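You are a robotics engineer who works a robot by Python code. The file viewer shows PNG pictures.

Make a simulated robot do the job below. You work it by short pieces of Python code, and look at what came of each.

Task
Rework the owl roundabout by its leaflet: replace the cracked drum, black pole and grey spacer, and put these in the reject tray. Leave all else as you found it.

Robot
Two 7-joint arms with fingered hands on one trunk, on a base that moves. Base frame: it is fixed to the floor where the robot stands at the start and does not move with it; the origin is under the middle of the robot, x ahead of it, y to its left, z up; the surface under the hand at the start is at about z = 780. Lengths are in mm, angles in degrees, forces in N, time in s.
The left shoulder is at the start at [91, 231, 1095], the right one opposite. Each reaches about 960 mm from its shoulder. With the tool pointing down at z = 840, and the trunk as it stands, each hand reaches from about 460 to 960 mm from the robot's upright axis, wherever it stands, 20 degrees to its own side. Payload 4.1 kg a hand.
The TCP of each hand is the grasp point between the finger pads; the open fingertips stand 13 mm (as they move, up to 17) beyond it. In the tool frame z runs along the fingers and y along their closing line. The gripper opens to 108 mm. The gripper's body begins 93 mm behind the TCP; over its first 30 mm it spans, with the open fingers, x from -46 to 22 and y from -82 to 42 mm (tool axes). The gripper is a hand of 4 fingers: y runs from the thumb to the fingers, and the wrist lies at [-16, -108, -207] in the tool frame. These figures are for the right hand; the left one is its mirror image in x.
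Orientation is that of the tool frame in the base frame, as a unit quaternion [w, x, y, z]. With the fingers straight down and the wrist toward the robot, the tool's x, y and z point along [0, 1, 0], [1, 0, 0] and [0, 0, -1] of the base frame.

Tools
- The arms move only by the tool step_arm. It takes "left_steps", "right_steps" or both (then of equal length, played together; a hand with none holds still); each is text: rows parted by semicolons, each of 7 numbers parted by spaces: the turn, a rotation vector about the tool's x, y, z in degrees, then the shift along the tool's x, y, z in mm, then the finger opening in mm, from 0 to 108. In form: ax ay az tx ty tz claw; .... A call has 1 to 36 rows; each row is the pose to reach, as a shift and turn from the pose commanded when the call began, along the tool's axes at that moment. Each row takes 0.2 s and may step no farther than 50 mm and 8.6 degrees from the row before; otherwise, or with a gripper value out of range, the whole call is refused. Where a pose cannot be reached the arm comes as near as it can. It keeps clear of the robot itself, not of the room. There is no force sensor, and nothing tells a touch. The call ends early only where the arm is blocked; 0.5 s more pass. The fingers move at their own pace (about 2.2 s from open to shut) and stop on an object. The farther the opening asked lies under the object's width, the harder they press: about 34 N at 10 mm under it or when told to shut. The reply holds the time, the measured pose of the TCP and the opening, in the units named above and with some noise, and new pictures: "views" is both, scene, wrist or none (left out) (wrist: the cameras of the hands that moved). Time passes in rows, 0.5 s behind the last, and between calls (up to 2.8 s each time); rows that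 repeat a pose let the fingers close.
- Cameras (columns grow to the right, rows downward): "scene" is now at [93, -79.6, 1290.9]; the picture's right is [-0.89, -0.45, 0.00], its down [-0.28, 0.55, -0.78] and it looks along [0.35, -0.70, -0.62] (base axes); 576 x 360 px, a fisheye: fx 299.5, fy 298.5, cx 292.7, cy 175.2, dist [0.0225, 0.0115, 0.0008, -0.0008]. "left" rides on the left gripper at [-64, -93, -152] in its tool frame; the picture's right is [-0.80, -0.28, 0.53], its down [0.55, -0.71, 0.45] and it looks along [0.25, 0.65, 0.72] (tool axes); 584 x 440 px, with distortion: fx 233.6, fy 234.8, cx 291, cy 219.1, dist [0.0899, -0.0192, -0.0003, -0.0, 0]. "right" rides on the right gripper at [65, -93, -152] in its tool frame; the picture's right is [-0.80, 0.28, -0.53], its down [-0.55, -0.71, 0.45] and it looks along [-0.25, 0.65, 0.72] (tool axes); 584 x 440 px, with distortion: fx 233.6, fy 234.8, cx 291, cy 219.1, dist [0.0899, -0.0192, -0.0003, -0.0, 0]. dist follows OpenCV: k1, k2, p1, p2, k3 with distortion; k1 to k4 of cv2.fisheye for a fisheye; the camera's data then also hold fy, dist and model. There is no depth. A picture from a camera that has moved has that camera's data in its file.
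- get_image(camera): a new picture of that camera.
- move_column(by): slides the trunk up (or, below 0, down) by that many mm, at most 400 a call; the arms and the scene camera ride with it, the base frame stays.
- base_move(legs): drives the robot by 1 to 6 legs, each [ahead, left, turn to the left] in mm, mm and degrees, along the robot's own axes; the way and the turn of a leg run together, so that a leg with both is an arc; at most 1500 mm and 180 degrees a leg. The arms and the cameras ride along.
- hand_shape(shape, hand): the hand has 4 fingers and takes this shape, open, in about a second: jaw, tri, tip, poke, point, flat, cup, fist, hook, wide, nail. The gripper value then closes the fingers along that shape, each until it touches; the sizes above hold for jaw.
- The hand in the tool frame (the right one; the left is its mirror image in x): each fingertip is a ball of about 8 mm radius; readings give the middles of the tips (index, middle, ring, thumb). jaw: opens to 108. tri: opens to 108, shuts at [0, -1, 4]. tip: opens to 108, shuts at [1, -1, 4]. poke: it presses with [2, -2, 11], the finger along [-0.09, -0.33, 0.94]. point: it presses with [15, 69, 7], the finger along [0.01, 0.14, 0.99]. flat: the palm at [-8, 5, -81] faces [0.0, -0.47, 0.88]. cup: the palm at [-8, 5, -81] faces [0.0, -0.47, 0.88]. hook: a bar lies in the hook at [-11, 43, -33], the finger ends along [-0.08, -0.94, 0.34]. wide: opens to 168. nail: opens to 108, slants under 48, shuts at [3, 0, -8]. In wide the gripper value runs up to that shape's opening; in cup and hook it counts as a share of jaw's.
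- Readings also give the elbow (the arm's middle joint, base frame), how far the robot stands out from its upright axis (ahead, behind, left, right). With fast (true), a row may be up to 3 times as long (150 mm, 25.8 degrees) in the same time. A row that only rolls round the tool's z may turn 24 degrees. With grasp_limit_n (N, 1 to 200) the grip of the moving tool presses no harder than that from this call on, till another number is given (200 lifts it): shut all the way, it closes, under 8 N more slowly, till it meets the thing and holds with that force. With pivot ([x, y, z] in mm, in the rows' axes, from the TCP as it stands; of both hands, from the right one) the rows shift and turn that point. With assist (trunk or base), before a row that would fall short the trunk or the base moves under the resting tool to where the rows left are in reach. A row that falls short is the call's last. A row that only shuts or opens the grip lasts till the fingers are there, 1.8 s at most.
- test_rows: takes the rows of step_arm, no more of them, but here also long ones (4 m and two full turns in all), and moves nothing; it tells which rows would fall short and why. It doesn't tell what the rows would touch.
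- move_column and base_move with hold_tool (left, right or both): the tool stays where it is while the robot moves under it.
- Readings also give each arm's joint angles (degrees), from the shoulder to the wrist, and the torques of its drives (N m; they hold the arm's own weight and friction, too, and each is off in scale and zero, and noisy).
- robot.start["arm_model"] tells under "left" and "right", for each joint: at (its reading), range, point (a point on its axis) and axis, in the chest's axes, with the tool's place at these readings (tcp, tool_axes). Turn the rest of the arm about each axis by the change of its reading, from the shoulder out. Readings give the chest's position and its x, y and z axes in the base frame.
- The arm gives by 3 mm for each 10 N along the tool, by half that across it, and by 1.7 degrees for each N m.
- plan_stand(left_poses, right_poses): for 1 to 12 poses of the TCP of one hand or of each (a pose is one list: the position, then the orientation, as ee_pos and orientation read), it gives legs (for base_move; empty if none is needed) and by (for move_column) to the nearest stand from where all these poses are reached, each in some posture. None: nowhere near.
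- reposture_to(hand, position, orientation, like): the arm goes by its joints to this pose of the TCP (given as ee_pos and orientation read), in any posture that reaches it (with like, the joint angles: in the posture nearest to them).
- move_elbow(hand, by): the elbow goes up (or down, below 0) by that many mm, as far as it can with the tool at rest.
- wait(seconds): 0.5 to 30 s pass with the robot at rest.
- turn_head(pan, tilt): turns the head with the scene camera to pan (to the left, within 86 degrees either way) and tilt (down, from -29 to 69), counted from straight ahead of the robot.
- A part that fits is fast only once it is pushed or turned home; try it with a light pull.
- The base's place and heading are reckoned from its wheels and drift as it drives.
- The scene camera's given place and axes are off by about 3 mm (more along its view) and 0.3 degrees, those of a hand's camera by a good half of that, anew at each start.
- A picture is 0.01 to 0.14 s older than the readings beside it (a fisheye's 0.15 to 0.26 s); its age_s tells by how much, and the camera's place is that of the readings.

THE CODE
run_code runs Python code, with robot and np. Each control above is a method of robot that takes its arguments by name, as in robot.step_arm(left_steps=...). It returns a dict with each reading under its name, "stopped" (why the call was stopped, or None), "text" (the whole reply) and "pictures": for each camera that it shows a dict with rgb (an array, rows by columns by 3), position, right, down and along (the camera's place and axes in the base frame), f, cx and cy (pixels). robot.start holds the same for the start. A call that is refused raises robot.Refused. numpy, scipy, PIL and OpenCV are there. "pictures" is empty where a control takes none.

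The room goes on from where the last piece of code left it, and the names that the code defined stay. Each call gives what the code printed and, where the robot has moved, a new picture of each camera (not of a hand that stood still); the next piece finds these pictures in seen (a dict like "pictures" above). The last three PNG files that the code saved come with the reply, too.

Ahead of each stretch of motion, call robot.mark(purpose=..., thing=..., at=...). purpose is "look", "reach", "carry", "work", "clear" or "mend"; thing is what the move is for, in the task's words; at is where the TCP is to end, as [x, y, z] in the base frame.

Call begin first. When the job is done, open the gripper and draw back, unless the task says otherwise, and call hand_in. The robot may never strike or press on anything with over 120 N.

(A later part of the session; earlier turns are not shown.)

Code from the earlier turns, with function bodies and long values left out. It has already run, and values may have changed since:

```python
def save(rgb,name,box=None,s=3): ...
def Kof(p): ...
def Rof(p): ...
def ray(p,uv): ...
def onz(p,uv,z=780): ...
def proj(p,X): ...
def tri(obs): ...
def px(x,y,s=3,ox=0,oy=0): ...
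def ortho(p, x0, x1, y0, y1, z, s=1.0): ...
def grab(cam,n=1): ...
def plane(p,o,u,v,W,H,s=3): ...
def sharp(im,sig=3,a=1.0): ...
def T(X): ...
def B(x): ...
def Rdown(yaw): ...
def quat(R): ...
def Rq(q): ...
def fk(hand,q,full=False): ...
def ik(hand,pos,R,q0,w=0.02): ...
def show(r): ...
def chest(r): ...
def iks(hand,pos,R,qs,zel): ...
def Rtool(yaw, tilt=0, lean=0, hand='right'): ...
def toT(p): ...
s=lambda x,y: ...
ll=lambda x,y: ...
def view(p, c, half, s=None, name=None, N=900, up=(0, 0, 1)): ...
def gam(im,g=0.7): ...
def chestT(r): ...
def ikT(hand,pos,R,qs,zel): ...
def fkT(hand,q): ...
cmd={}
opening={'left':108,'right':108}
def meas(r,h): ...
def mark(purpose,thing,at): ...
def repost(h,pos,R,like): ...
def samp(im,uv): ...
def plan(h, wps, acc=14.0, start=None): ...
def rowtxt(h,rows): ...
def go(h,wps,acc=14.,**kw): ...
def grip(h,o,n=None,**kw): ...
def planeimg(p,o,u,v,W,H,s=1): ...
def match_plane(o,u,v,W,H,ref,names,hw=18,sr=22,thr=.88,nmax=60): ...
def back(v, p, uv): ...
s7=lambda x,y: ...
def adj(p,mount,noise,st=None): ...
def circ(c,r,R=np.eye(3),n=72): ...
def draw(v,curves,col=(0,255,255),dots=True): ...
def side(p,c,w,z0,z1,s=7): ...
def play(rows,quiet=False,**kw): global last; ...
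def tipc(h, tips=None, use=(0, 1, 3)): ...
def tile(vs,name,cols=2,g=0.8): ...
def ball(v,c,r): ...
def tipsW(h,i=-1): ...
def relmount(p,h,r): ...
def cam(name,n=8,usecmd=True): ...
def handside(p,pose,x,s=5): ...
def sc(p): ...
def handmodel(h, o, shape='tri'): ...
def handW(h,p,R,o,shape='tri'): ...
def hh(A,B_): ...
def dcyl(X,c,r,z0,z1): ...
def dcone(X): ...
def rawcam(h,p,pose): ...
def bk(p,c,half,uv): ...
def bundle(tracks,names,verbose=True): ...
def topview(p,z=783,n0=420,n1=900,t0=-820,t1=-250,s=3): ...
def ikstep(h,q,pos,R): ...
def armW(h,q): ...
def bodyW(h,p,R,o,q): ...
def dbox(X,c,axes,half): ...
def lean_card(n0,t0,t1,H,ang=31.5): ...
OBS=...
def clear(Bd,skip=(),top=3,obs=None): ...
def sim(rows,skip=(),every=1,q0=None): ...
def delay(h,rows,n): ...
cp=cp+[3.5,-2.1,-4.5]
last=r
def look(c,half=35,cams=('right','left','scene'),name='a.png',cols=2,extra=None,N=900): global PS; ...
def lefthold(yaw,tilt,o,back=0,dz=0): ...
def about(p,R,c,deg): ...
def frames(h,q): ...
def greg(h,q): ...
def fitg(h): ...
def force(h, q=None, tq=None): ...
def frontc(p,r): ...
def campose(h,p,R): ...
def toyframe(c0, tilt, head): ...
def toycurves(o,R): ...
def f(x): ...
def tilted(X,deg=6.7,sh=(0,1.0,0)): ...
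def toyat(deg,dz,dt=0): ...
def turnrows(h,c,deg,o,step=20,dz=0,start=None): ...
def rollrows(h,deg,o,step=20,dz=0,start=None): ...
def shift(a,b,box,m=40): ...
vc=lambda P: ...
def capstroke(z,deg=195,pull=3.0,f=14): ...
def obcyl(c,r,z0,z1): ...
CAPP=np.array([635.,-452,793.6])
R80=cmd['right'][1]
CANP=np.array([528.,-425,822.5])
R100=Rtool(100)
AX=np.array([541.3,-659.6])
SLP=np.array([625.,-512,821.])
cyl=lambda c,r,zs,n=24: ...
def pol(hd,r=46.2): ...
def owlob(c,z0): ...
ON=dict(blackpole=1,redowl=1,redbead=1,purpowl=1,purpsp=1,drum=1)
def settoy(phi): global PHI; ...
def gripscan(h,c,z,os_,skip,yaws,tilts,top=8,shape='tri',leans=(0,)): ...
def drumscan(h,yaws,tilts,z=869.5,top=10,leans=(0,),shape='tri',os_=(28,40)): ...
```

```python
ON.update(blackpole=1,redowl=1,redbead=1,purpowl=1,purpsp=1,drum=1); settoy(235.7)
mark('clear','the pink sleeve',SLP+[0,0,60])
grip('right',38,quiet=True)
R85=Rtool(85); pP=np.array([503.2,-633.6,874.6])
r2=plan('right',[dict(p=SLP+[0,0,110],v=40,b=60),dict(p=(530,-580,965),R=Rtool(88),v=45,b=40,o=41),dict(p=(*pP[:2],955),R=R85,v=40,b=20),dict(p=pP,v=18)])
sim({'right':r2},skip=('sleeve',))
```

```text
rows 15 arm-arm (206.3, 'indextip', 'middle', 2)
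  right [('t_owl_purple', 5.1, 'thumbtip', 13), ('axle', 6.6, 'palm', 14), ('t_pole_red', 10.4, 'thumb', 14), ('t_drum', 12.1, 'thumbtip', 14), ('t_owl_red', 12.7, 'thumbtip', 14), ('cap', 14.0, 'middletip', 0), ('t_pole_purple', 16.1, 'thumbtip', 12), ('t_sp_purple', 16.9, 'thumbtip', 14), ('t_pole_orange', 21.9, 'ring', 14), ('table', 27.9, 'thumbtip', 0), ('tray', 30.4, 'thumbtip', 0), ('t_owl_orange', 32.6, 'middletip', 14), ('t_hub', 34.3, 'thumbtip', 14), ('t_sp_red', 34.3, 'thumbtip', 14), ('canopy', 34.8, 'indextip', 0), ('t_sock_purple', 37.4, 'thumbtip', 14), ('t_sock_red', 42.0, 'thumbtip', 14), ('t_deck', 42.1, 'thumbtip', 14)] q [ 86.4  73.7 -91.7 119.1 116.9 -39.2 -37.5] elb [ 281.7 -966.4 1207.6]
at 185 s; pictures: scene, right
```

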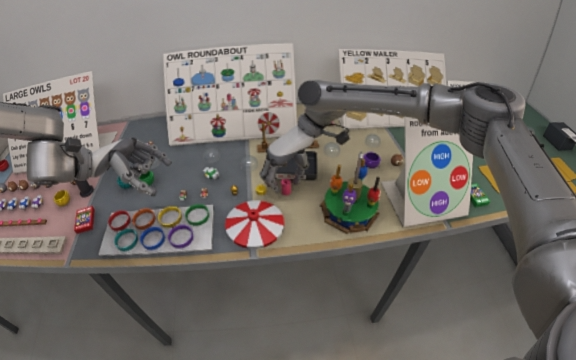

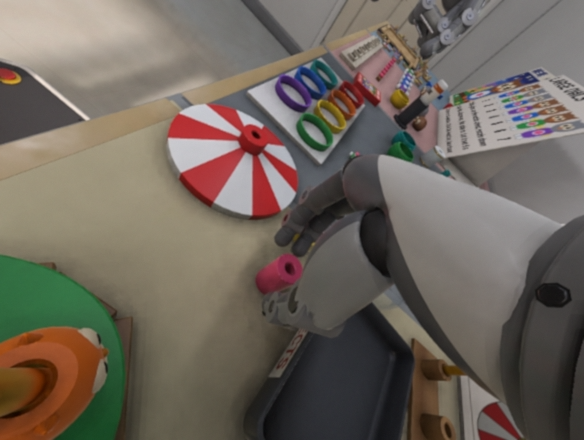

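```python
def tcpfor(c,z,R): return np.array([c[0],c[1],z])-R@np.array([0.,0.3,3.6])
def show(rows,skip=(),lim=25,q0=None):
    import io,contextlib
    b=io.StringIO()
    with contextlib.redirect_stdout(b): q=sim(rows,skip,q0=q0)
    import re
    for l in b.getvalue().split('\n'):
        if l.strip(): print(re.sub(r"\('[^']+', (\d+\.\d), '[^']+', \d+\),? ?",lambda m: m.group(0) if float(m.group(1))<lim else '',l))
    return q
RP=Rtool(80,-8); pP=tcpfor((503.2,-633.6),871.5,RP)
r2=plan('right',[dict(p=SLP+[0,0,110],v=40,b=60),dict(p=(530,-580,965),R=Rtool(86,-5),v=45,b=40,o=41),dict(p=(*pP[:2],955),R=RP,v=40,b=20),dict(p=pP,v=18)])
show({'right':r2},skip=('sleeve',))
mark('reach','the purple owl',pP)
play({'right':r2})
print(force('right'))
ex=cyl((503.2,-633.6),14.3,(873,))+cyl((503.2,-633.6),3.3,(908,),8)
look((503,-634,880),55,extra=ex,cols=3,N=600)
```

```text
rows 15 arm-arm (206.4, 'indextip', 'middle', 2)
  right [('t_owl_purple', 5.4, 'thumbtip', 13), ('t_pole_purple', 12.2, 'ring', 14), ('axle', 12.3, 'ring', 11), ('cap', 13.9, 'middletip', 0), ('t_drum', 14.8, 'thumbtip', 14), ('t_owl_red', 15.0, 'thumbtip', 14), ('t_pole_red', 17.0, 'thumb', 13), ('t_sp_purple', 17.6, 'thumbtip', 14), ] q [ 89.4  76.9 -99.9 128.   93.6 -28.3 -18.3] elb [ 264.6 -976.  1220.5]
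right rows 15 cmd [ 502.7 -633.8  875.1] err [ 1.  -0.7  2.3] [0.04, 0.05, -0.08] open 39.6 tips [[9.6, 27.8, 4.1], [-9.7, 27.2, 5.4], [-26.6, -8.2, -59.1], [-2.3, -27.6, 3.1]] 
   q [89.4, 77.0, -99.8, 127.8, 93.8, -28.4, -18.8] tq [17.37, 4.62, 8.9, -1.81, -0.89, 0.61, 0.0] elb [ 260.6 -977.5 1223.9] t 189.6
([0.6, 0.1, -0.3], [0.8, 0.5, 1.0])
at 190 s; pictures: scene, right, a.png
```

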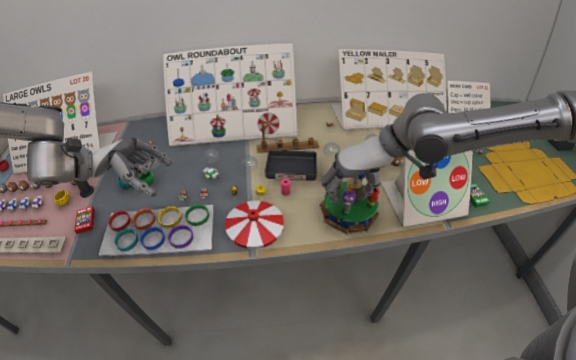

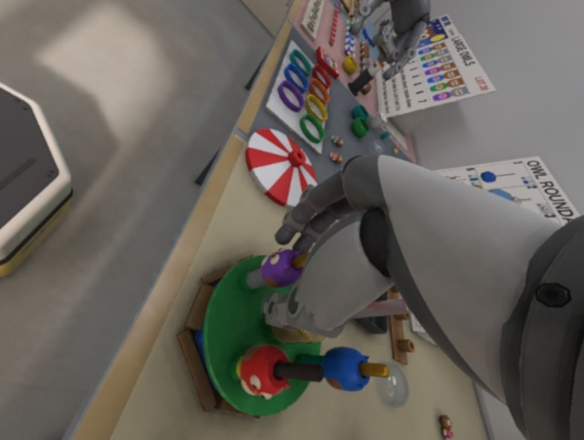

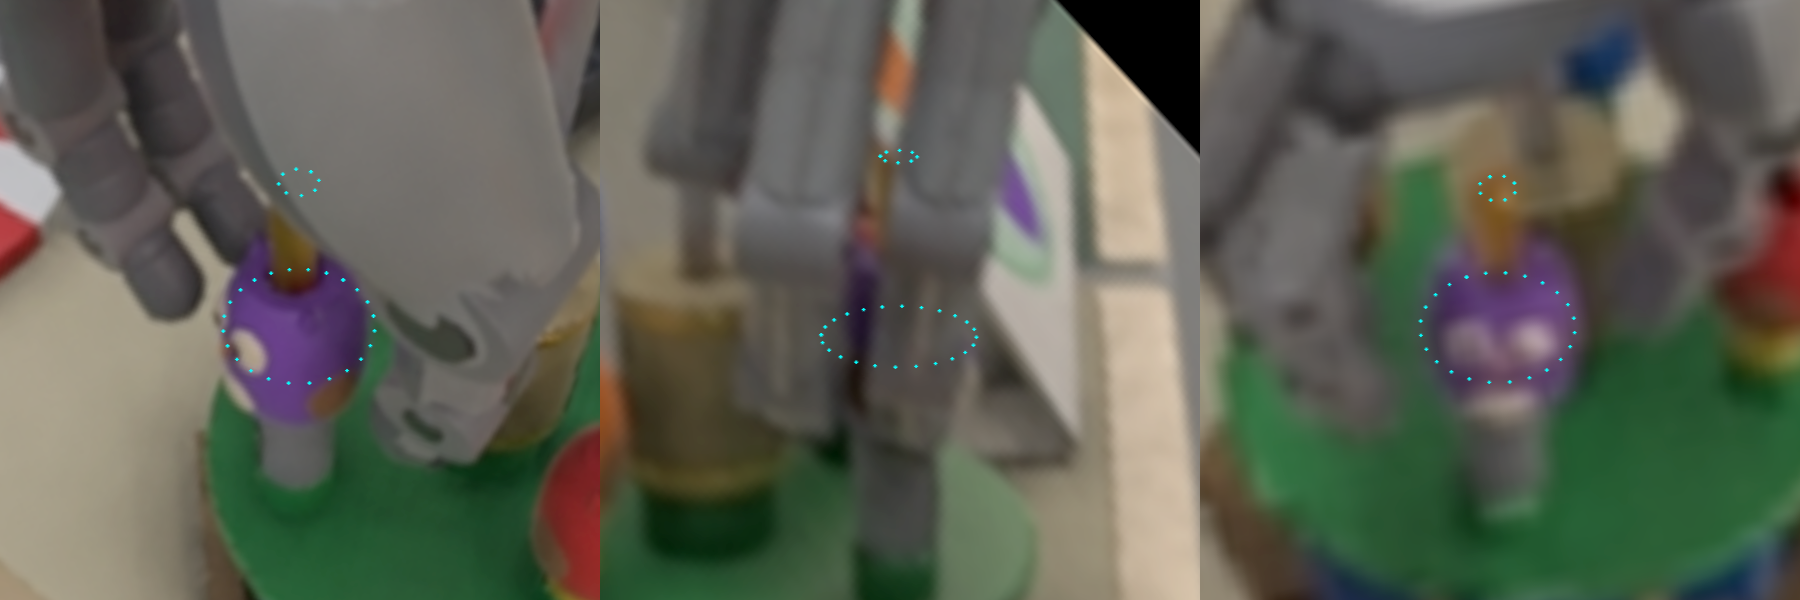

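```python
grip('right',0,6)
print(tipc('right'),force('right'))
POP=np.array([490.,-541])
mark('carry','the purple owl',(*POP,800))
go('right',[dict(p=pP+[0,0,66],v=16)],acc=6)
print(tipc('right'),force('right'))
look((503,-634,895),70,cols=3,N=600)
```

```text
right rows 1 cmd [ 502.7 -633.8  875.1] err [ 1.  -0.8  2.5] [0.04, 0.05, -0.08] open 19.5 tips [[10.4, 18.0, 3.4], [-9.6, 14.7, 3.5], [-26.9, -7.2, -65.6], [-1.1, -19.7, 3.1]] 
   q [89.4, 77.0, -99.8, 127.8, 93.9, -28.4, -18.8] tq [16.98, 4.68, 8.62, -1.66, -0.91, 0.63, 0.07] elb [ 260.6 -977.5 1223.9] t 191.1
(array([-2.7,  0.1]), np.float64(11.74296043490644), np.float64(-3.286976252375895)) ([0.2, -0.1, 0.2], [0.8, 0.5, 1.0])
right rows 7 cmd [ 502.7 -633.8  941.1] err [0.5 0.9 1.2] [0.04, 0.05, -0.08] open 19.4 tips [[9.3, 18.5, 4.6], [-9.6, 14.7, 3.5], [-27.9, -4.9, -71.2], [-1.4, -19.0, 3.0]] 
   q [95.9, 80.1, -95.5, 128.3, 105.3, -35.0, -22.5] tq [16.01, 3.01, 8.69, -2.91, -1.05, 0.59, 0.05] elb [ 242.6 -978.7 1251.9] t 193.0
(array([-2.7,  0.4]), np.float64(11.467084422511125), np.float64(-3.585127097133107)) ([-0.7, -0.3, 1.2], [0.8, 0.5, 1.0])
at 193 s; pictures: scene, right, a.png
```

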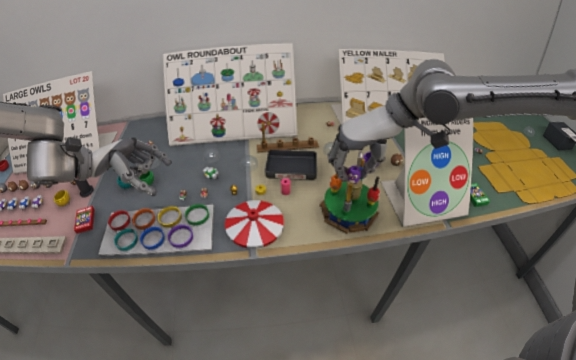

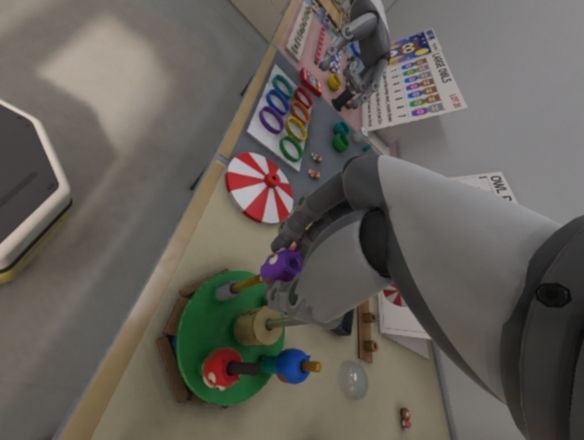

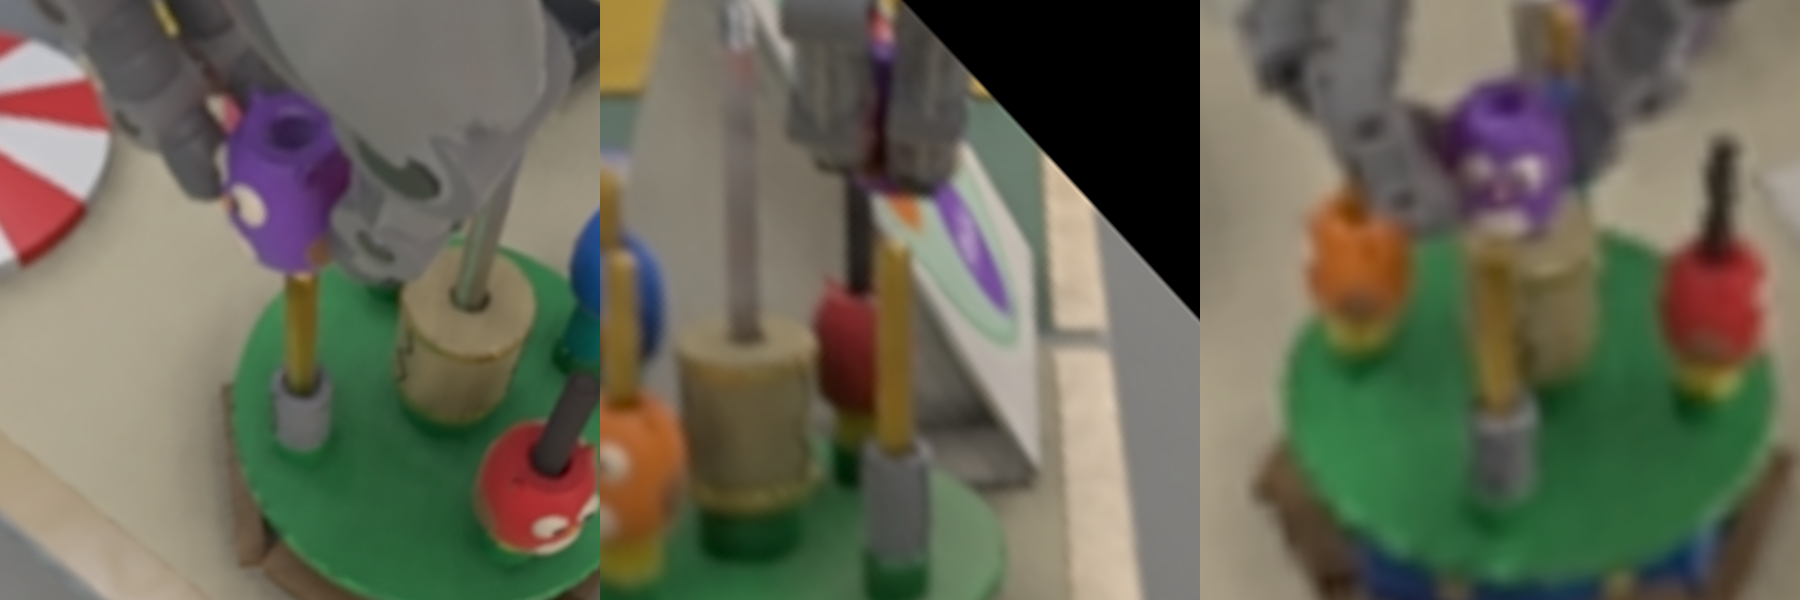

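```python
ON['purpowl']=0; settoy(235.7)
for yaw in (35,50,65,80):
    Rk=Rtool(yaw,-8); pk=tcpfor(POP,781+15.5,Rk)
    r3=plan('right',[dict(p=(494,-570,945),R=Rtool((80+yaw)/2,-8),v=30,b=30),dict(p=(*pk[:2],900),R=Rk,v=30,b=30),dict(p=pk+[0,0,3],v=22)])
    r3+=[(pk,Rk,41)]
    print(yaw); show({'right':r3},skip=('table',),lim=40)
```

```text
35
rows 16 arm-arm (255.8, 'indextip', 'palm', 11)
  right [('canopy', 15.1, 'index', 15), ('t_pole_purple', 21.0, 'thumbtip', 1), ('axle', 25.3, 'ring', 0), ('t_deck', 39.7, 'ring', 15)] q [ 74.   57.1 -99.1 132.6  24.6 -60.3  76.5] elb [ 343.9 -914.1 1107.4]
50
rows 13 arm-arm (257.2, 'thumbtip', 'palm', 9)
  right [('canopy', 13.2, 'index', 12), ('t_pole_purple', 21.1, 'thumbtip', 0), ('axle', 26.3, 'ring', 0), ] q [ 72.9  60.3 -97.6 131.1  28.2 -47.8  59.6] elb [ 330.3 -930.4 1110.9]
65
rows 11 arm-arm (259.8, 'thumbtip', 'palm', 7)
  right [('canopy', 13.9, 'index', 10), ('t_pole_purple', 20.9, 'thumbtip', 0), ('axle', 27.5, 'ring', 0), ('t_deck', 30.8, 'thumb', 10), ] q [ 74.4  62.2 -98.  129.   38.  -36.3  39.7] elb [ 325.  -936.8 1123.4]
80
rows 12 arm-arm (261.3, 'indextip', 'palm', 7)
  right [('canopy', 15.7, 'middletip', 11), ('t_pole_purple', 18.5, 'palm', 11), ('t_deck', 21.5, 'thumb', 11), ('axle', 27.0, 'ring', 0), ('t_sp_purple', 32.6, 'thumb', 11), ('t_sock_purple', 36.6, 'thumb', 11)] q [  79.3   62.5 -100.9  126.7   56.5  -26.9   13.9] elb [ 329.7 -931.  1147.8]
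at 193 s; pictures: none, as the robot has not moved
```

```python
def touchdown(h,step=1.3,maxn=5,thr=1.6):
    f0=force(h)[0][2]; 
    for k in range(maxn):
        play({h:[(cmd[h][0]-[0,0,step],cmd[h][1],opening[h])]},quiet=True)
        f=force(h)[0][2]; print('z',round(cmd[h][0][2],1),'Fz',f)
        if f>max(thr,f0+1.2): return True
    return False
Rk=Rtool(65,-8); pk=tcpfor(POP,781+15.5,Rk)
r3=plan('right',[dict(p=(494,-570,945),R=Rtool(72,-8),v=30,b=30),dict(p=(*pk[:2],900),R=Rk,v=30,b=30),dict(p=pk+[0,0,12],v=22,b=2),dict(p=pk+[0,0,0.3],v=6)])
play({'right':r3}); print(force('right'))
look((*POP,798),45,extra=cyl(POP,8.5,(781,)),cols=3,N=600)
```

```text
right rows 11 cmd [ 489.4 -541.1  800.4] err [1.  2.  1.1] [0.01, 0.02, 0.06] open 19.4 tips [[8.7, 17.4, 3.9], [-9.6, 14.7, 3.5], [-27.9, -4.9, -71.2], [-1.4, -19.0, 3.0]] 
   q [74.2, 62.3, -97.3, 129.1, 38.5, -36.7, 39.1] tq [17.38, 6.48, 8.92, 1.16, -1.34, 0.36, 0.1] elb [ 319.7 -937.5 1123.3] t 195.7
([0.1, 0.2, -0.2], [1.0, 0.7, 1.1])
at 196 s; pictures: scene, right, a.png
```

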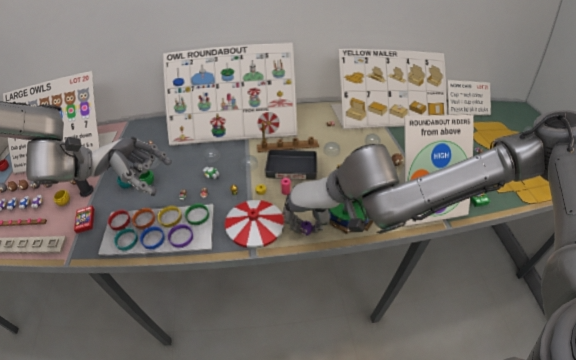

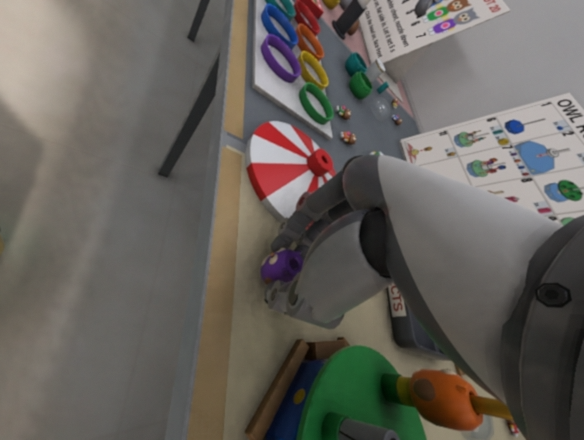

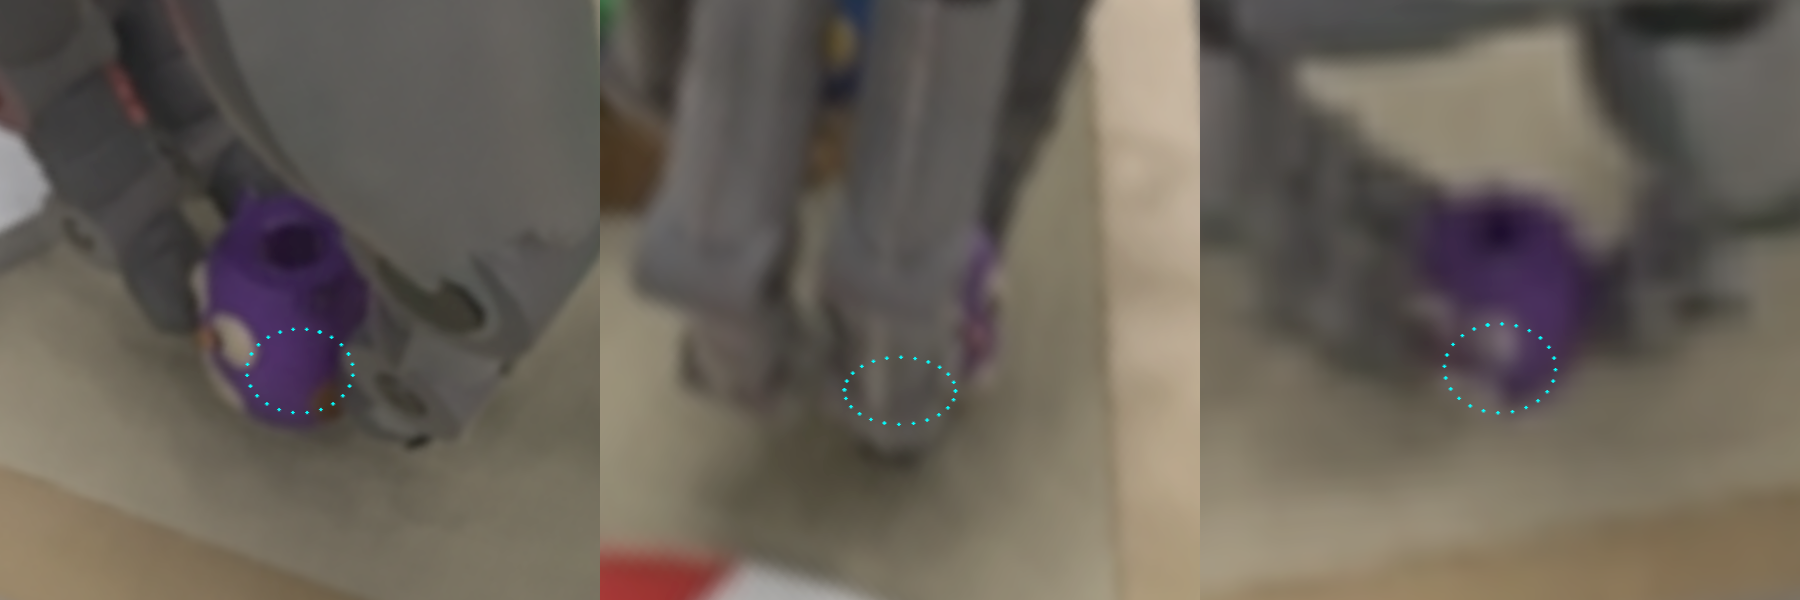

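```python
touchdown('right',maxn=3)
PARK={'purple':(cmd['right'][0].copy(),cmd['right'][1].copy()),'sleeve':(SLP.copy(),R100),'canopy':(CANP.copy(),R80),'cap':(CAPP.copy(),R80)}
OBS['p_purple']=owlob(POP,781)
mark('clear','the purple owl',cmd['right'][0]+[0,0,60])
grip('right',40,quiet=True)
RG=Rtool(63,-10); pG=tcpfor((503.0,-633.7),849,RG)
r2=plan('right',[dict(p=cmd['right'][0]+[0,0,110],v=35,b=45),dict(p=(495,-590,948),R=RG,v=40,b=30,o=30),dict(p=(*pG[:2],948),v=35,b=15),dict(p=pG,v=18)])
show({'right':r2},skip=('p_purple','table'))
```

```text
z 799.1 Fz 0.1
z 797.8 Fz 0.2
z 796.5 Fz 3.4
rows 15 arm-arm (254.1, 'thumbtip', 'index', 3)
  right [('t_pole_purple', 6.5, 'ring', 13), ('t_sp_purple', 6.5, 'thumbtip', 13), ('axle', 9.9, 'palm', 14), ('t_sock_purple', 16.2, 'indextip', 14), ('canopy', 16.3, 'indextip', 0), ('t_drum', 17.0, 'ring', 14), ('t_deck', 19.2, 'indextip', 14), ('t_owl_red', 20.5, 'thumb', 14), ('t_owl_orange', 21.8, 'middle', 14), ('t_pole_orange', 22.8, 'ring', 14), ] q [  81.1   77.  -100.7  132.4   50.8  -30.1   27. ] elb [ 260.5 -986.7 1186.9]
at 199 s; pictures: scene, right
```

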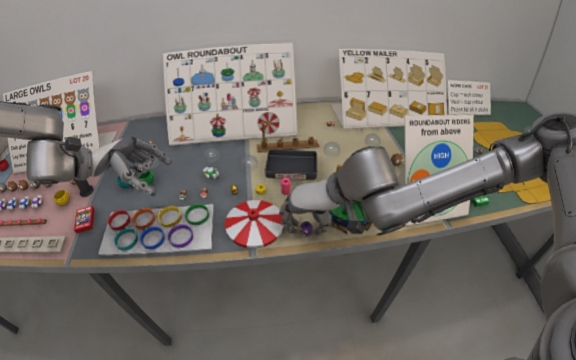

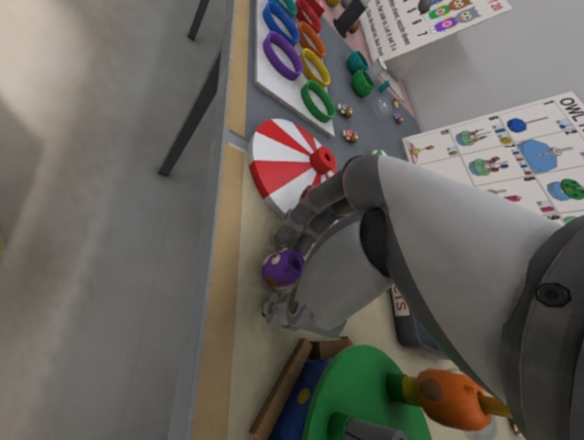

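```python
ZT=779.2
mark('reach','the grey spacer',pG)
play({'right':r2}); print(force('right'))
ex=cyl((503.0,-633.7),8,(830,856),16)+cyl((503.0,-633.7),3.3,(908,),8)
PR_=cam('right'); PL_=cam('left'); PS_=cam('scene')
ex2=cyl(POP,14.3,(796,))+cyl(POP,4.5,(813,),8)
tile([draw(view(P,(503,-634,865),55,N=600),ex) for P in (PR_,PL_,PS_)]+[draw(view(P,(*POP,798),40,N=600),ex2) for P in (PR_,PL_,PS_)],'a.png',3)
```

```text
right rows 15 cmd [ 502.3 -633.7  852.5] err [-0.5 -0.4  1.2] [0.16, 0.23, -0.05] open 31.0 tips [[9.1, 23.7, 4.7], [-9.9, 22.6, 3.9], [-27.1, -8.4, -58.7], [0.2, -23.3, 3.2]] 
   q [80.1, 77.2, -99.6, 132.5, 51.2, -30.5, 26.2] tq [15.19, 6.11, 8.59, -0.18, -1.26, 0.5, 0.11] elb [ 252.  -989.1 1188.8] t 202.9
([-0.2, -0.2, 0.4], [1.1, 0.6, 1.1])
at 203 s; pictures: scene, right, a.png
```

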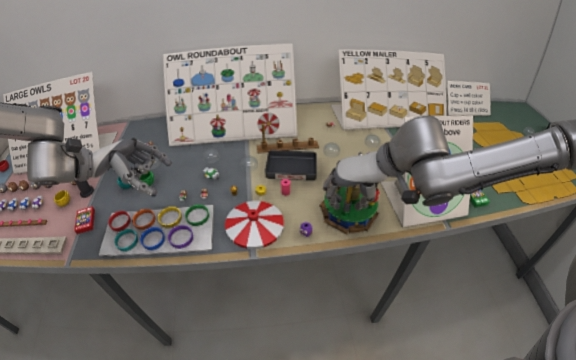

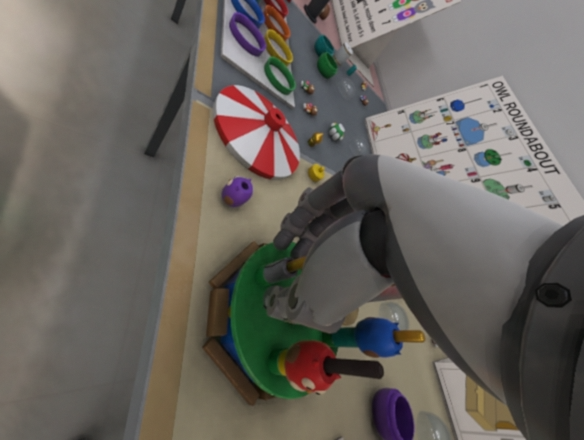

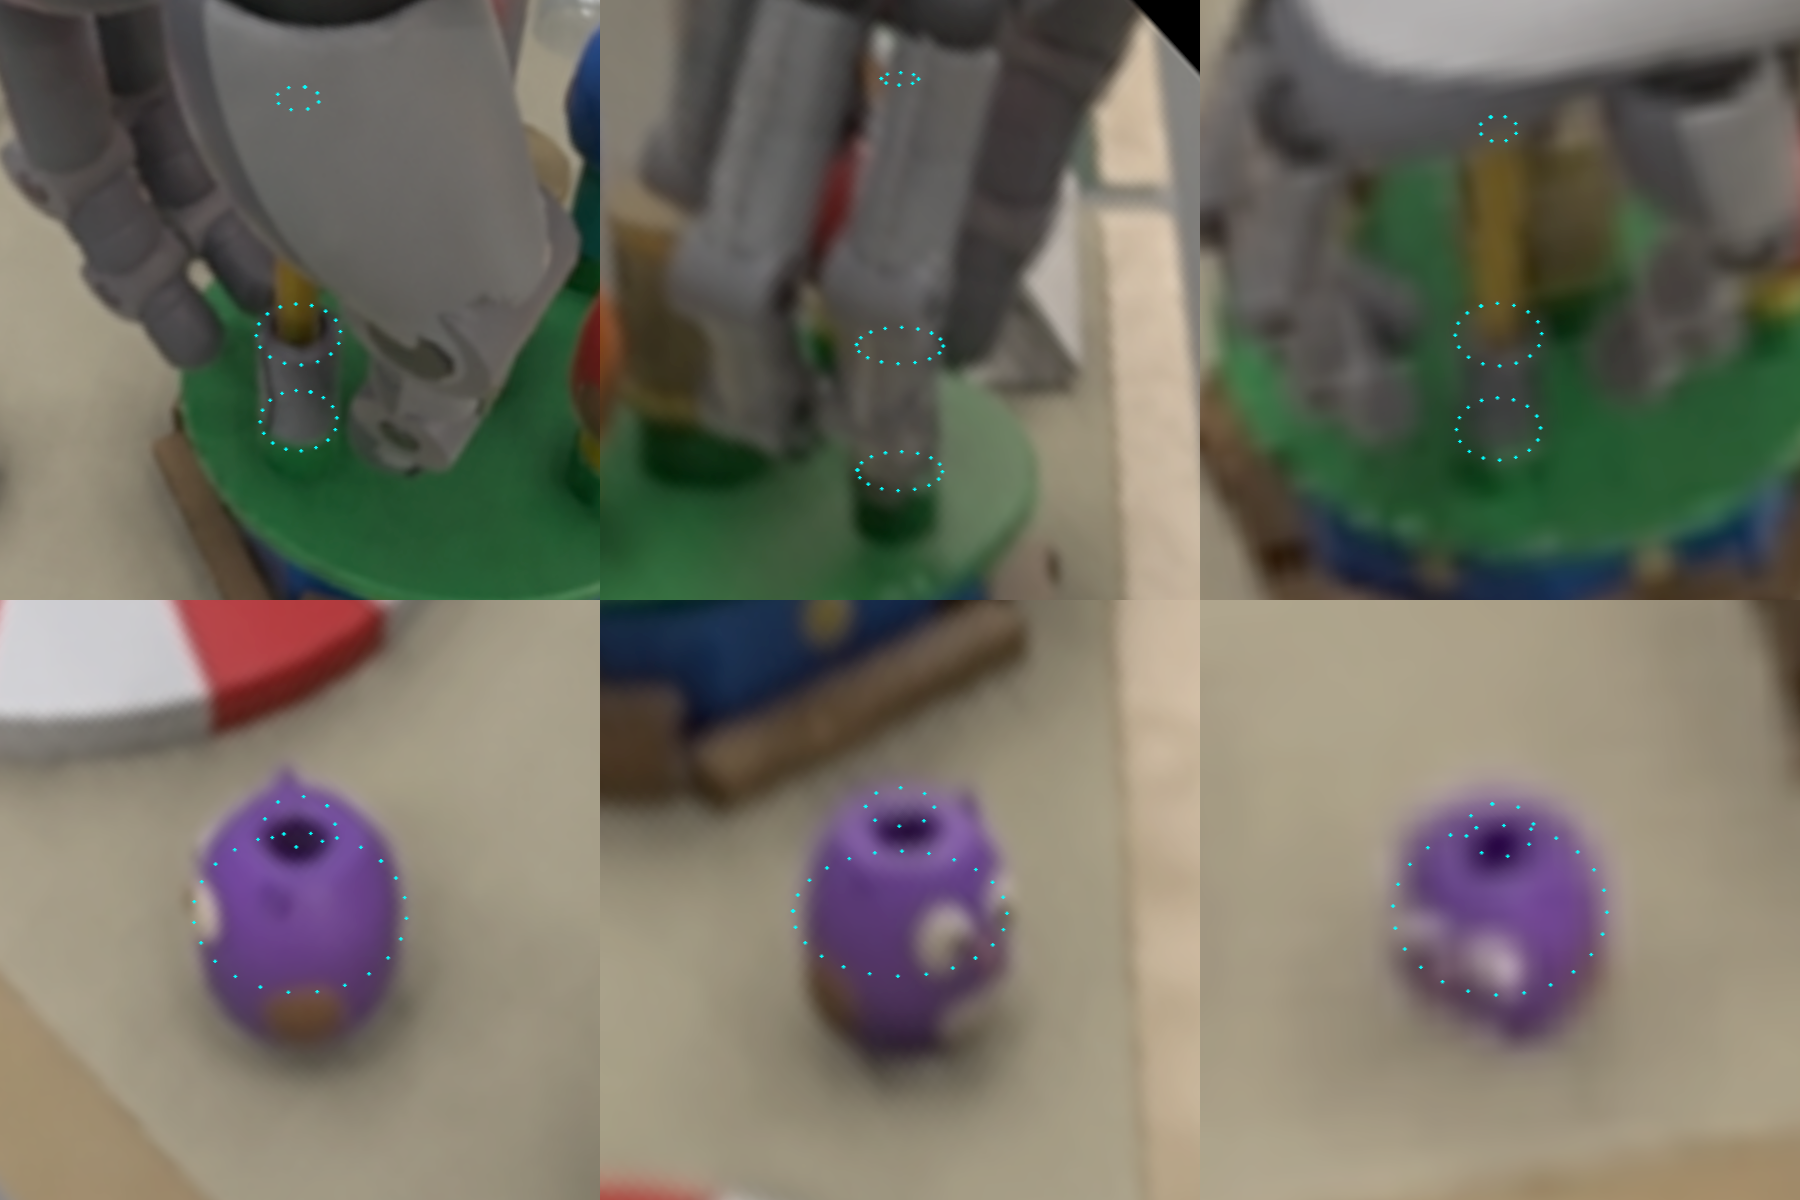

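```python
grip('right',0,5)
print(tipc('right'),force('right'))
TRC=np.array([722.,-537]); TL=np.array([.174,.985]); TS=np.array([.985,-.174])
SPT=TRC+36*TL-10*TS
pk=tcpfor(SPT,ZT+3+19,RG)
ON['purpsp']=0; settoy(235.7)
mark('carry','the grey spacer, to the reject tray',pk)
r3=plan('right',[dict(p=pG+[0,0,104],v=20,b=10),dict(p=(520,-570,958),v=40,b=40),dict(p=(*pk[:2],925),v=45,b=60),dict(p=pk+[0,0,10],v=25,b=2),dict(p=pk+[0,0,2],v=6)])
show({'right':r3})
print([np.round(r[0]).tolist() for r in r3])
```

```text
right rows 1 cmd [ 502.3 -633.7  852.5] err [-0.6 -0.6  1. ] [0.15, 0.11, -0.05] open 8.1 tips [[9.6, 9.8, 3.9], [-9.7, 11.0, 4.3], [-26.7, -6.7, -60.7], [-0.3, -13.6, 2.8]] 
   q [80.1, 77.2, -99.6, 132.5, 51.2, -30.5, 26.2] tq [15.44, 5.85, 8.33, -0.49, -1.24, 0.49, 0.05] elb [ 252.  -989.1 1188.8] t 204.4
(array([ 1.4, -0.4]), np.float64(5.916943141627373), np.float64(-3.587808670689172)) ([-0.8, -0.6, 1.3], [1.1, 0.6, 1.1])
rows 21 arm-arm (216.9, 'indextip', 'palm', 17)
  right [('tray', -7.3, 'indextip', 20), ('t_pole_purple', 2.0, 'thumbtip', 0), ('axle', 11.0, 'palm', 0), ('table', 14.7, 'indextip', 20), ('t_drum', 16.8, 'middletip', 0), ('t_sock_purple', 17.8, 'indextip', 0), ('t_pole_orange', 22.9, 'ring', 0), ] q [ 86.6  39.9 -99.4  83.4  86.1 -26.6   0.1] elb [ 409.3 -795.2 1142.9]
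[[502.0, -634.0, 859.0], [502.0, -634.0, 877.0], [502.0, -634.0, 897.0], [502.0, -634.0, 916.0], [502.0, -634.0, 936.0], [502.0, -633.0, 950.0], [505.0, -626.0, 957.0], [509.0, -610.0, 957.0], [520.0, -584.0, 957.0], [541.0, -564.0, 954.0], [570.0, -552.0, 950.0], [609.0, -538.0, 943.0], [647.0, -525.0, 937.0], [675.0, -515.0, 931.0], [699.0, -506.0, 918.0], [714.0, -501.0, 894.0], [718.0, -500.0, 867.0], [718.0, -500.0, 843.0], [718.0, -500.0, 821.0], [718.0, -500.0, 811.0], [718.0, -500.0, 807.0]]
at 204 s; pictures: scene, right
```

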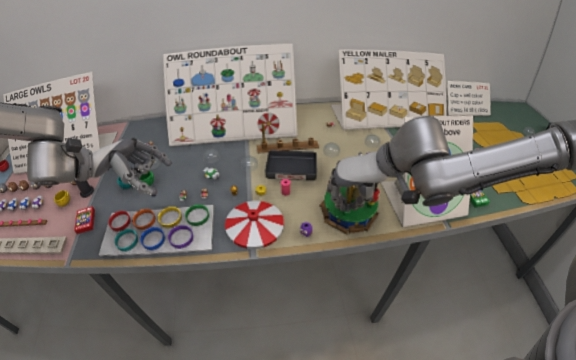

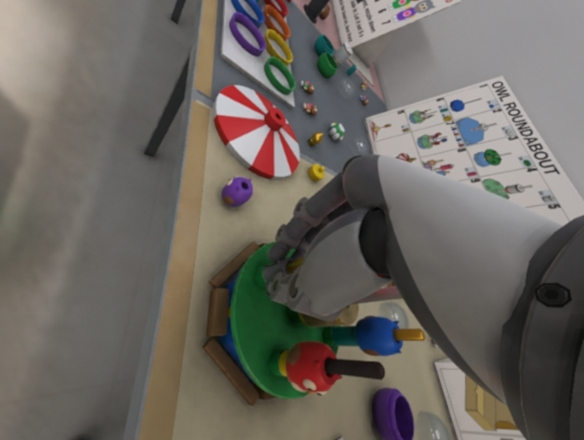

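```python
SPT=TRC+25*TL-10*TS
pk=tcpfor(SPT,ZT+3+19,RG)
mark('carry','the grey spacer, to the reject tray',pk)
r3=plan('right',[dict(p=pG+[0,0,104],v=20,b=10),dict(p=(520,-570,958),v=40,b=40),dict(p=(*pk[:2],925),v=45,b=60),dict(p=pk+[0,0,10],v=25,b=2),dict(p=pk+[0,0,1],v=6)])
play({'right':r3}); print(tipc('right'),force('right'))
PR_=cam('right'); PL_=cam('left'); PS_=cam('scene')
ex=cyl(SPT,8,(ZT+3,),16)
tile([draw(view(P,(*TRC,795),90,N=600),ex) for P in (PR_,PL_,PS_)]+[view(P,(*AX,870),80,N=600) for P in (PR_,PL_,PS_)],'a.png',3)
```

```text
right rows 21 cmd [ 715.8 -510.6  805.7] err [0.1 0.7 1.1] [-0.22, 0.05, 0.04] open 7.0 tips [[9.6, 10.3, 4.1], [-10.2, 9.8, 3.6], [-27.6, -6.8, -69.8], [0.1, -13.5, 2.8]] 
   q [86.1, 41.5, -99.0, 84.6, 85.5, -26.7, -0.4] tq [24.8, 6.83, 9.04, -2.9, -1.01, 0.57, 0.0] elb [ 401.4 -805.  1141.4] t 210.1
(array([ 0.8, -0.1]), np.float64(5.7794711513514585), np.float64(-3.4178857725982392)) ([-0.4, -0.3, 1.4], [1.0, 0.4, 1.0])
at 210 s; pictures: scene, right, a.png
```

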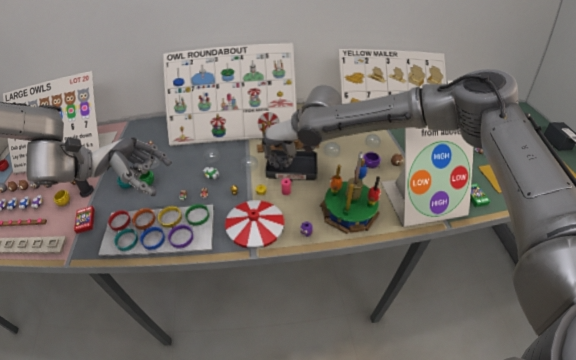

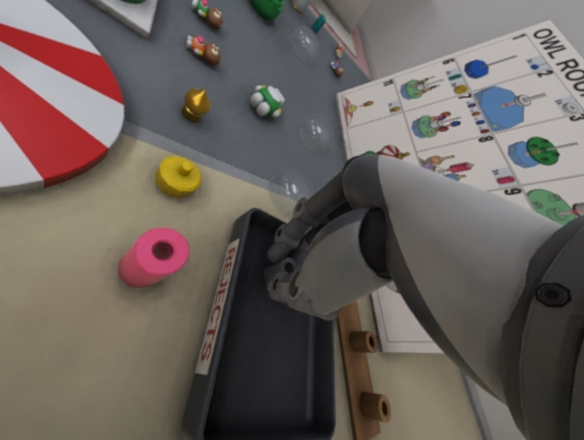

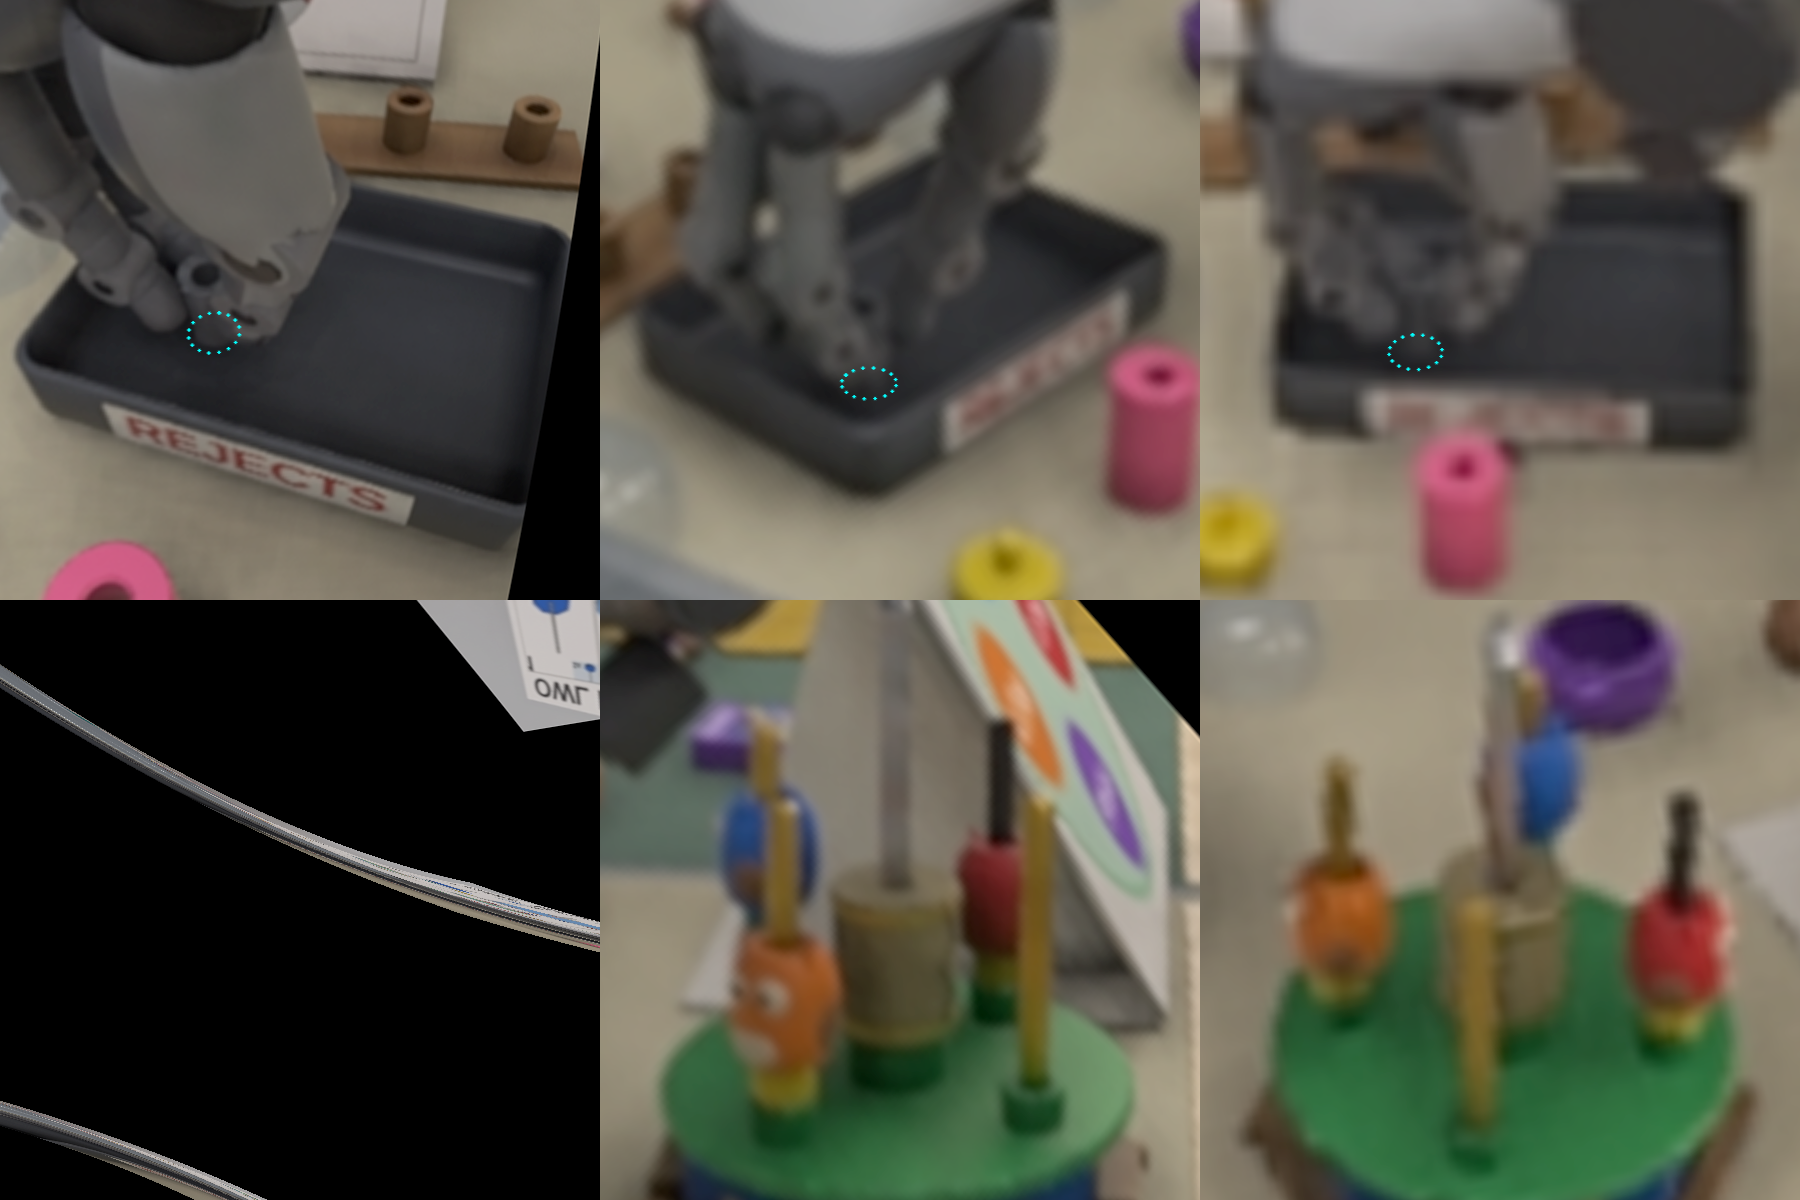

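```python
touchdown('right',step=1.5,maxn=3,thr=2.4)
mark('clear','the grey spacer',cmd['right'][0]+[0,0,60])
grip('right',28,quiet=True)
cR=np.array([515.6,-697.9]); RR=Rtool(-34.3); pR=tcpfor(cR,855,RR)
r2=plan('right',[dict(p=cmd['right'][0]+[0,0,170],R=Rtool(50,-6),v=45,b=70),dict(p=(560,-650,1010),R=Rtool(-5),v=45,b=60,o=40),dict(p=(*pR[:2],985),R=Rtool(-30),v=45,b=30),dict(p=(*pR[:2],920),R=RR,v=30,b=10),dict(p=pR,v=18)])
show({'right':r2},skip=('tray','table'))
```

```text
z 804.2 Fz 1.9
z 802.7 Fz 4.5
Traceback (most recent call last):
  File "code34", line 55, in sim
    Bd[h]=bodyW(h,p,R,max(o,12),q[h])
          ~~~~~^^^^^^^^^^^^^^^^^^^^^^
  File "code34", line 28, in bodyW
    a=handW(h,p,R,o,SHAPE[h]); b=armW(h,q); return np.vstack([a[0],b[0]]),np.r_[a[1],b[1]]
                                 ~~~~^^^^^
  File "code34", line 17, in armW
    p,R,pts=fkT(h,q); S=[];N=[]
            ~~~^^^^^
  File "code10", line 8, in fkT
    p,R,pts=fk(hand,q,1); return cp+cR@p,cR@R,cp+pts@cR.T
                                    ~~^~
ValueError: matmul: Input operand 1 has a mismatch in its core dimension 0, with gufunc signature (n?,k),(k,m?)->(n?,m?) (size 3 is different from 2)
at 213 s; pictures: scene, right
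```

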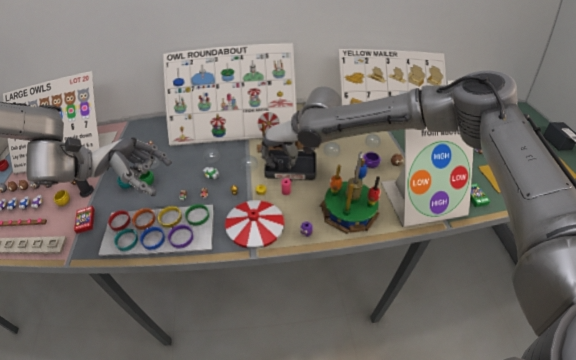

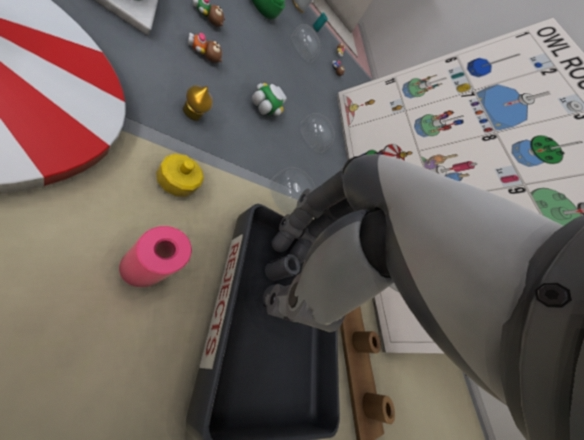

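```python
print(cp, last['chest position'], last['chest axes'])
import types,builtins,dis
used={}
def gl(co):
    s={i.argval for i in dis.get_instructions(co) if i.opname=='LOAD_GLOBAL'}
    for k in co.co_consts:
        if isinstance(k,types.CodeType): s|=gl(k)
    return s
for k,f in list(globals().items()):
    if isinstance(f,types.FunctionType) and f.__code__.co_filename.startswith('code'):
        for n in gl(f.__code__):
            if n in globals() and not callable(globals()[n]) and not isinstance(globals()[n],types.ModuleType): used.setdefault(n,[]).append(k)
print(used)
```

```text
[ -43.  -442.1 1112.5] [-135.0, -420.0, 1115.8] [[0.9779, -0.2091, -0.0048], [0.2091, 0.9779, -0.0008], [0.0049, -0.0003, 1.0]]
{'robot': ['grab', 'mark', 'repost', 'play', '_play'], 'RT': ['T', 'B', 'chestT', 'meas', 'repost'], 'AM': ['fk', 'ik', 'iks', 'ikstep', 'frames'], 'cp': ['ikT', 'fkT'], 'cR': ['ikT', 'fkT', 'frames'], 'cmd': ['repost', 'plan', 'rowtxt', 'play', 'grip', 'cam', '_play', 'tipc', 'sim', 'delay', 'turnrows', 'rollrows', 'capstroke', 'touchdown'], 'opening': ['plan', 'play', '_play', 'sim', 'delay', 'touchdown'], 'LOG': ['play', '_play', 'tipsW'], 'PIC': ['match_plane', 'bundle'], '_sg_cmd': ['bundle'], 'SFIX': ['cam', 'sc'], 'NOM': ['cam', 'rawcam'], 'MNT': ['cam', 'campose'], 'Z': ['side', 'greg'], 'last': ['tipc', 'sim', 'force'], 'AX': ['dcone', 'lefthold', 'frontc', 'capstroke', 'pol', 'settoy', 'drumscan'], 'SHAPE': ['bodyW'], 'ZT': ['lean_card'], 'OBS': ['clear', 'settoy'], 'PS': ['look'], 'GM': ['fitg', 'force'], 'FREE': ['fitg'], 'SIG': ['fitg', 'force'], 'CAM': ['campose'], 'piv': ['tilted'], 'Pg': ['toyat'], 'Rg': ['toyat'], 'CAPTURN': ['capstroke'], 'ON': ['settoy']}
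at 213 s; pictures: none, as the robot has not moved
```

```python
cp_new,cR=chestT(last)
print(cp_new,np.round(cR,4).tolist())
for h in ('left','right'): print(h,fkT(h,last[h+'_joint angles'])[0],cmd[h][0])
print(force('right'))
cRed=np.array([515.6,-697.9]); RR=Rtool(-34.3); pR=tcpfor(cRed,855,RR)
r2=plan('right',[dict(p=cmd['right'][0]+[0,0,170],R=Rtool(50,-6),v=45,b=70),dict(p=(560,-650,1010),R=Rtool(-5),v=45,b=60,o=40),dict(p=(*pR[:2],985),R=Rtool(-30),v=45,b=30),dict(p=(*pR[:2],920),R=RR,v=30,b=10),dict(p=pR,v=18)])
q_=show({'right':r2},skip=('tray','table'))
```

```text
[ -44.7 -438.9 1115.8] [[1.0, 0.0012, 0.0048], [-0.0012, 1.0, 0.0008], [-0.0048, -0.0008, 1.0]]
left [ 558.8 -239.2  934.7] [ 560. -235.  935.]
right [ 715.6 -512.1  803. ] [ 715.8 -510.6  802.7]
([-0.5, -0.1, 0.5], [1.0, 0.4, 1.0])
rows 23 arm-arm (227.4, 'indextip', 'palm', 1)
  right [('t_owl_red', 4.5, 'thumbtip', 21), ('t_owl_blue', 12.2, 'index', 22), ('t_pole_red', 14.9, 'ring', 21), ('t_sp_red', 16.4, 'thumbtip', 22), ('axle', 17.9, 'palm', 22), ('t_drum', 21.6, 'indextip', 21), ('t_pole_blue', 21.8, 'index', 21), ('t_sp_blue', 23.3, 'index', 22), ('t_sock_red', 23.5, 'thumbtip', 22), ] q [  91.2   68.1 -110.   135.8   46.   -81.2  131.5] elb [ 309.6 -940.3 1212.2]
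at 213 s; pictures: none, as the robot has not moved
```

```python
mark('reach','the red owl',pR)
play({'right':r2}); print(force('right'))
PR_=cam('right'); PL_=cam('left'); PS_=cam('scene')
ex=cyl(cRed,14.3,(856,))+cyl(cRed,3.3,(908,),8)
tile([draw(view(P,(*cRed,865),55,N=600),ex) for P in (PR_,PL_,PS_)]+[view(P,(*TRC,795),90,N=600) for P in (PR_,PL_,PS_)],'a.png',3)
```

```text
right rows 23 cmd [ 515.4 -697.7  858.6] err [-0.1 -1.6  0.1] [-0.0, 0.0, 0.09] open 38.0 tips [[10.1, 28.1, 3.9], [-9.0, 28.2, 3.9], [-27.2, -7.2, -60.9], [-2.4, -27.9, 3.6]] 
   q [90.5, 68.2, -110.0, 135.7, 45.1, -81.2, 131.3] tq [16.87, 4.72, 7.3, -0.21, -1.56, -0.61, 0.11] elb [ 305.2 -940.5 1212.7] t 218.0
([-0.2, -0.1, 0.2], [0.9, 0.4, 1.0])
at 218 s; pictures: scene, right, a.png
```

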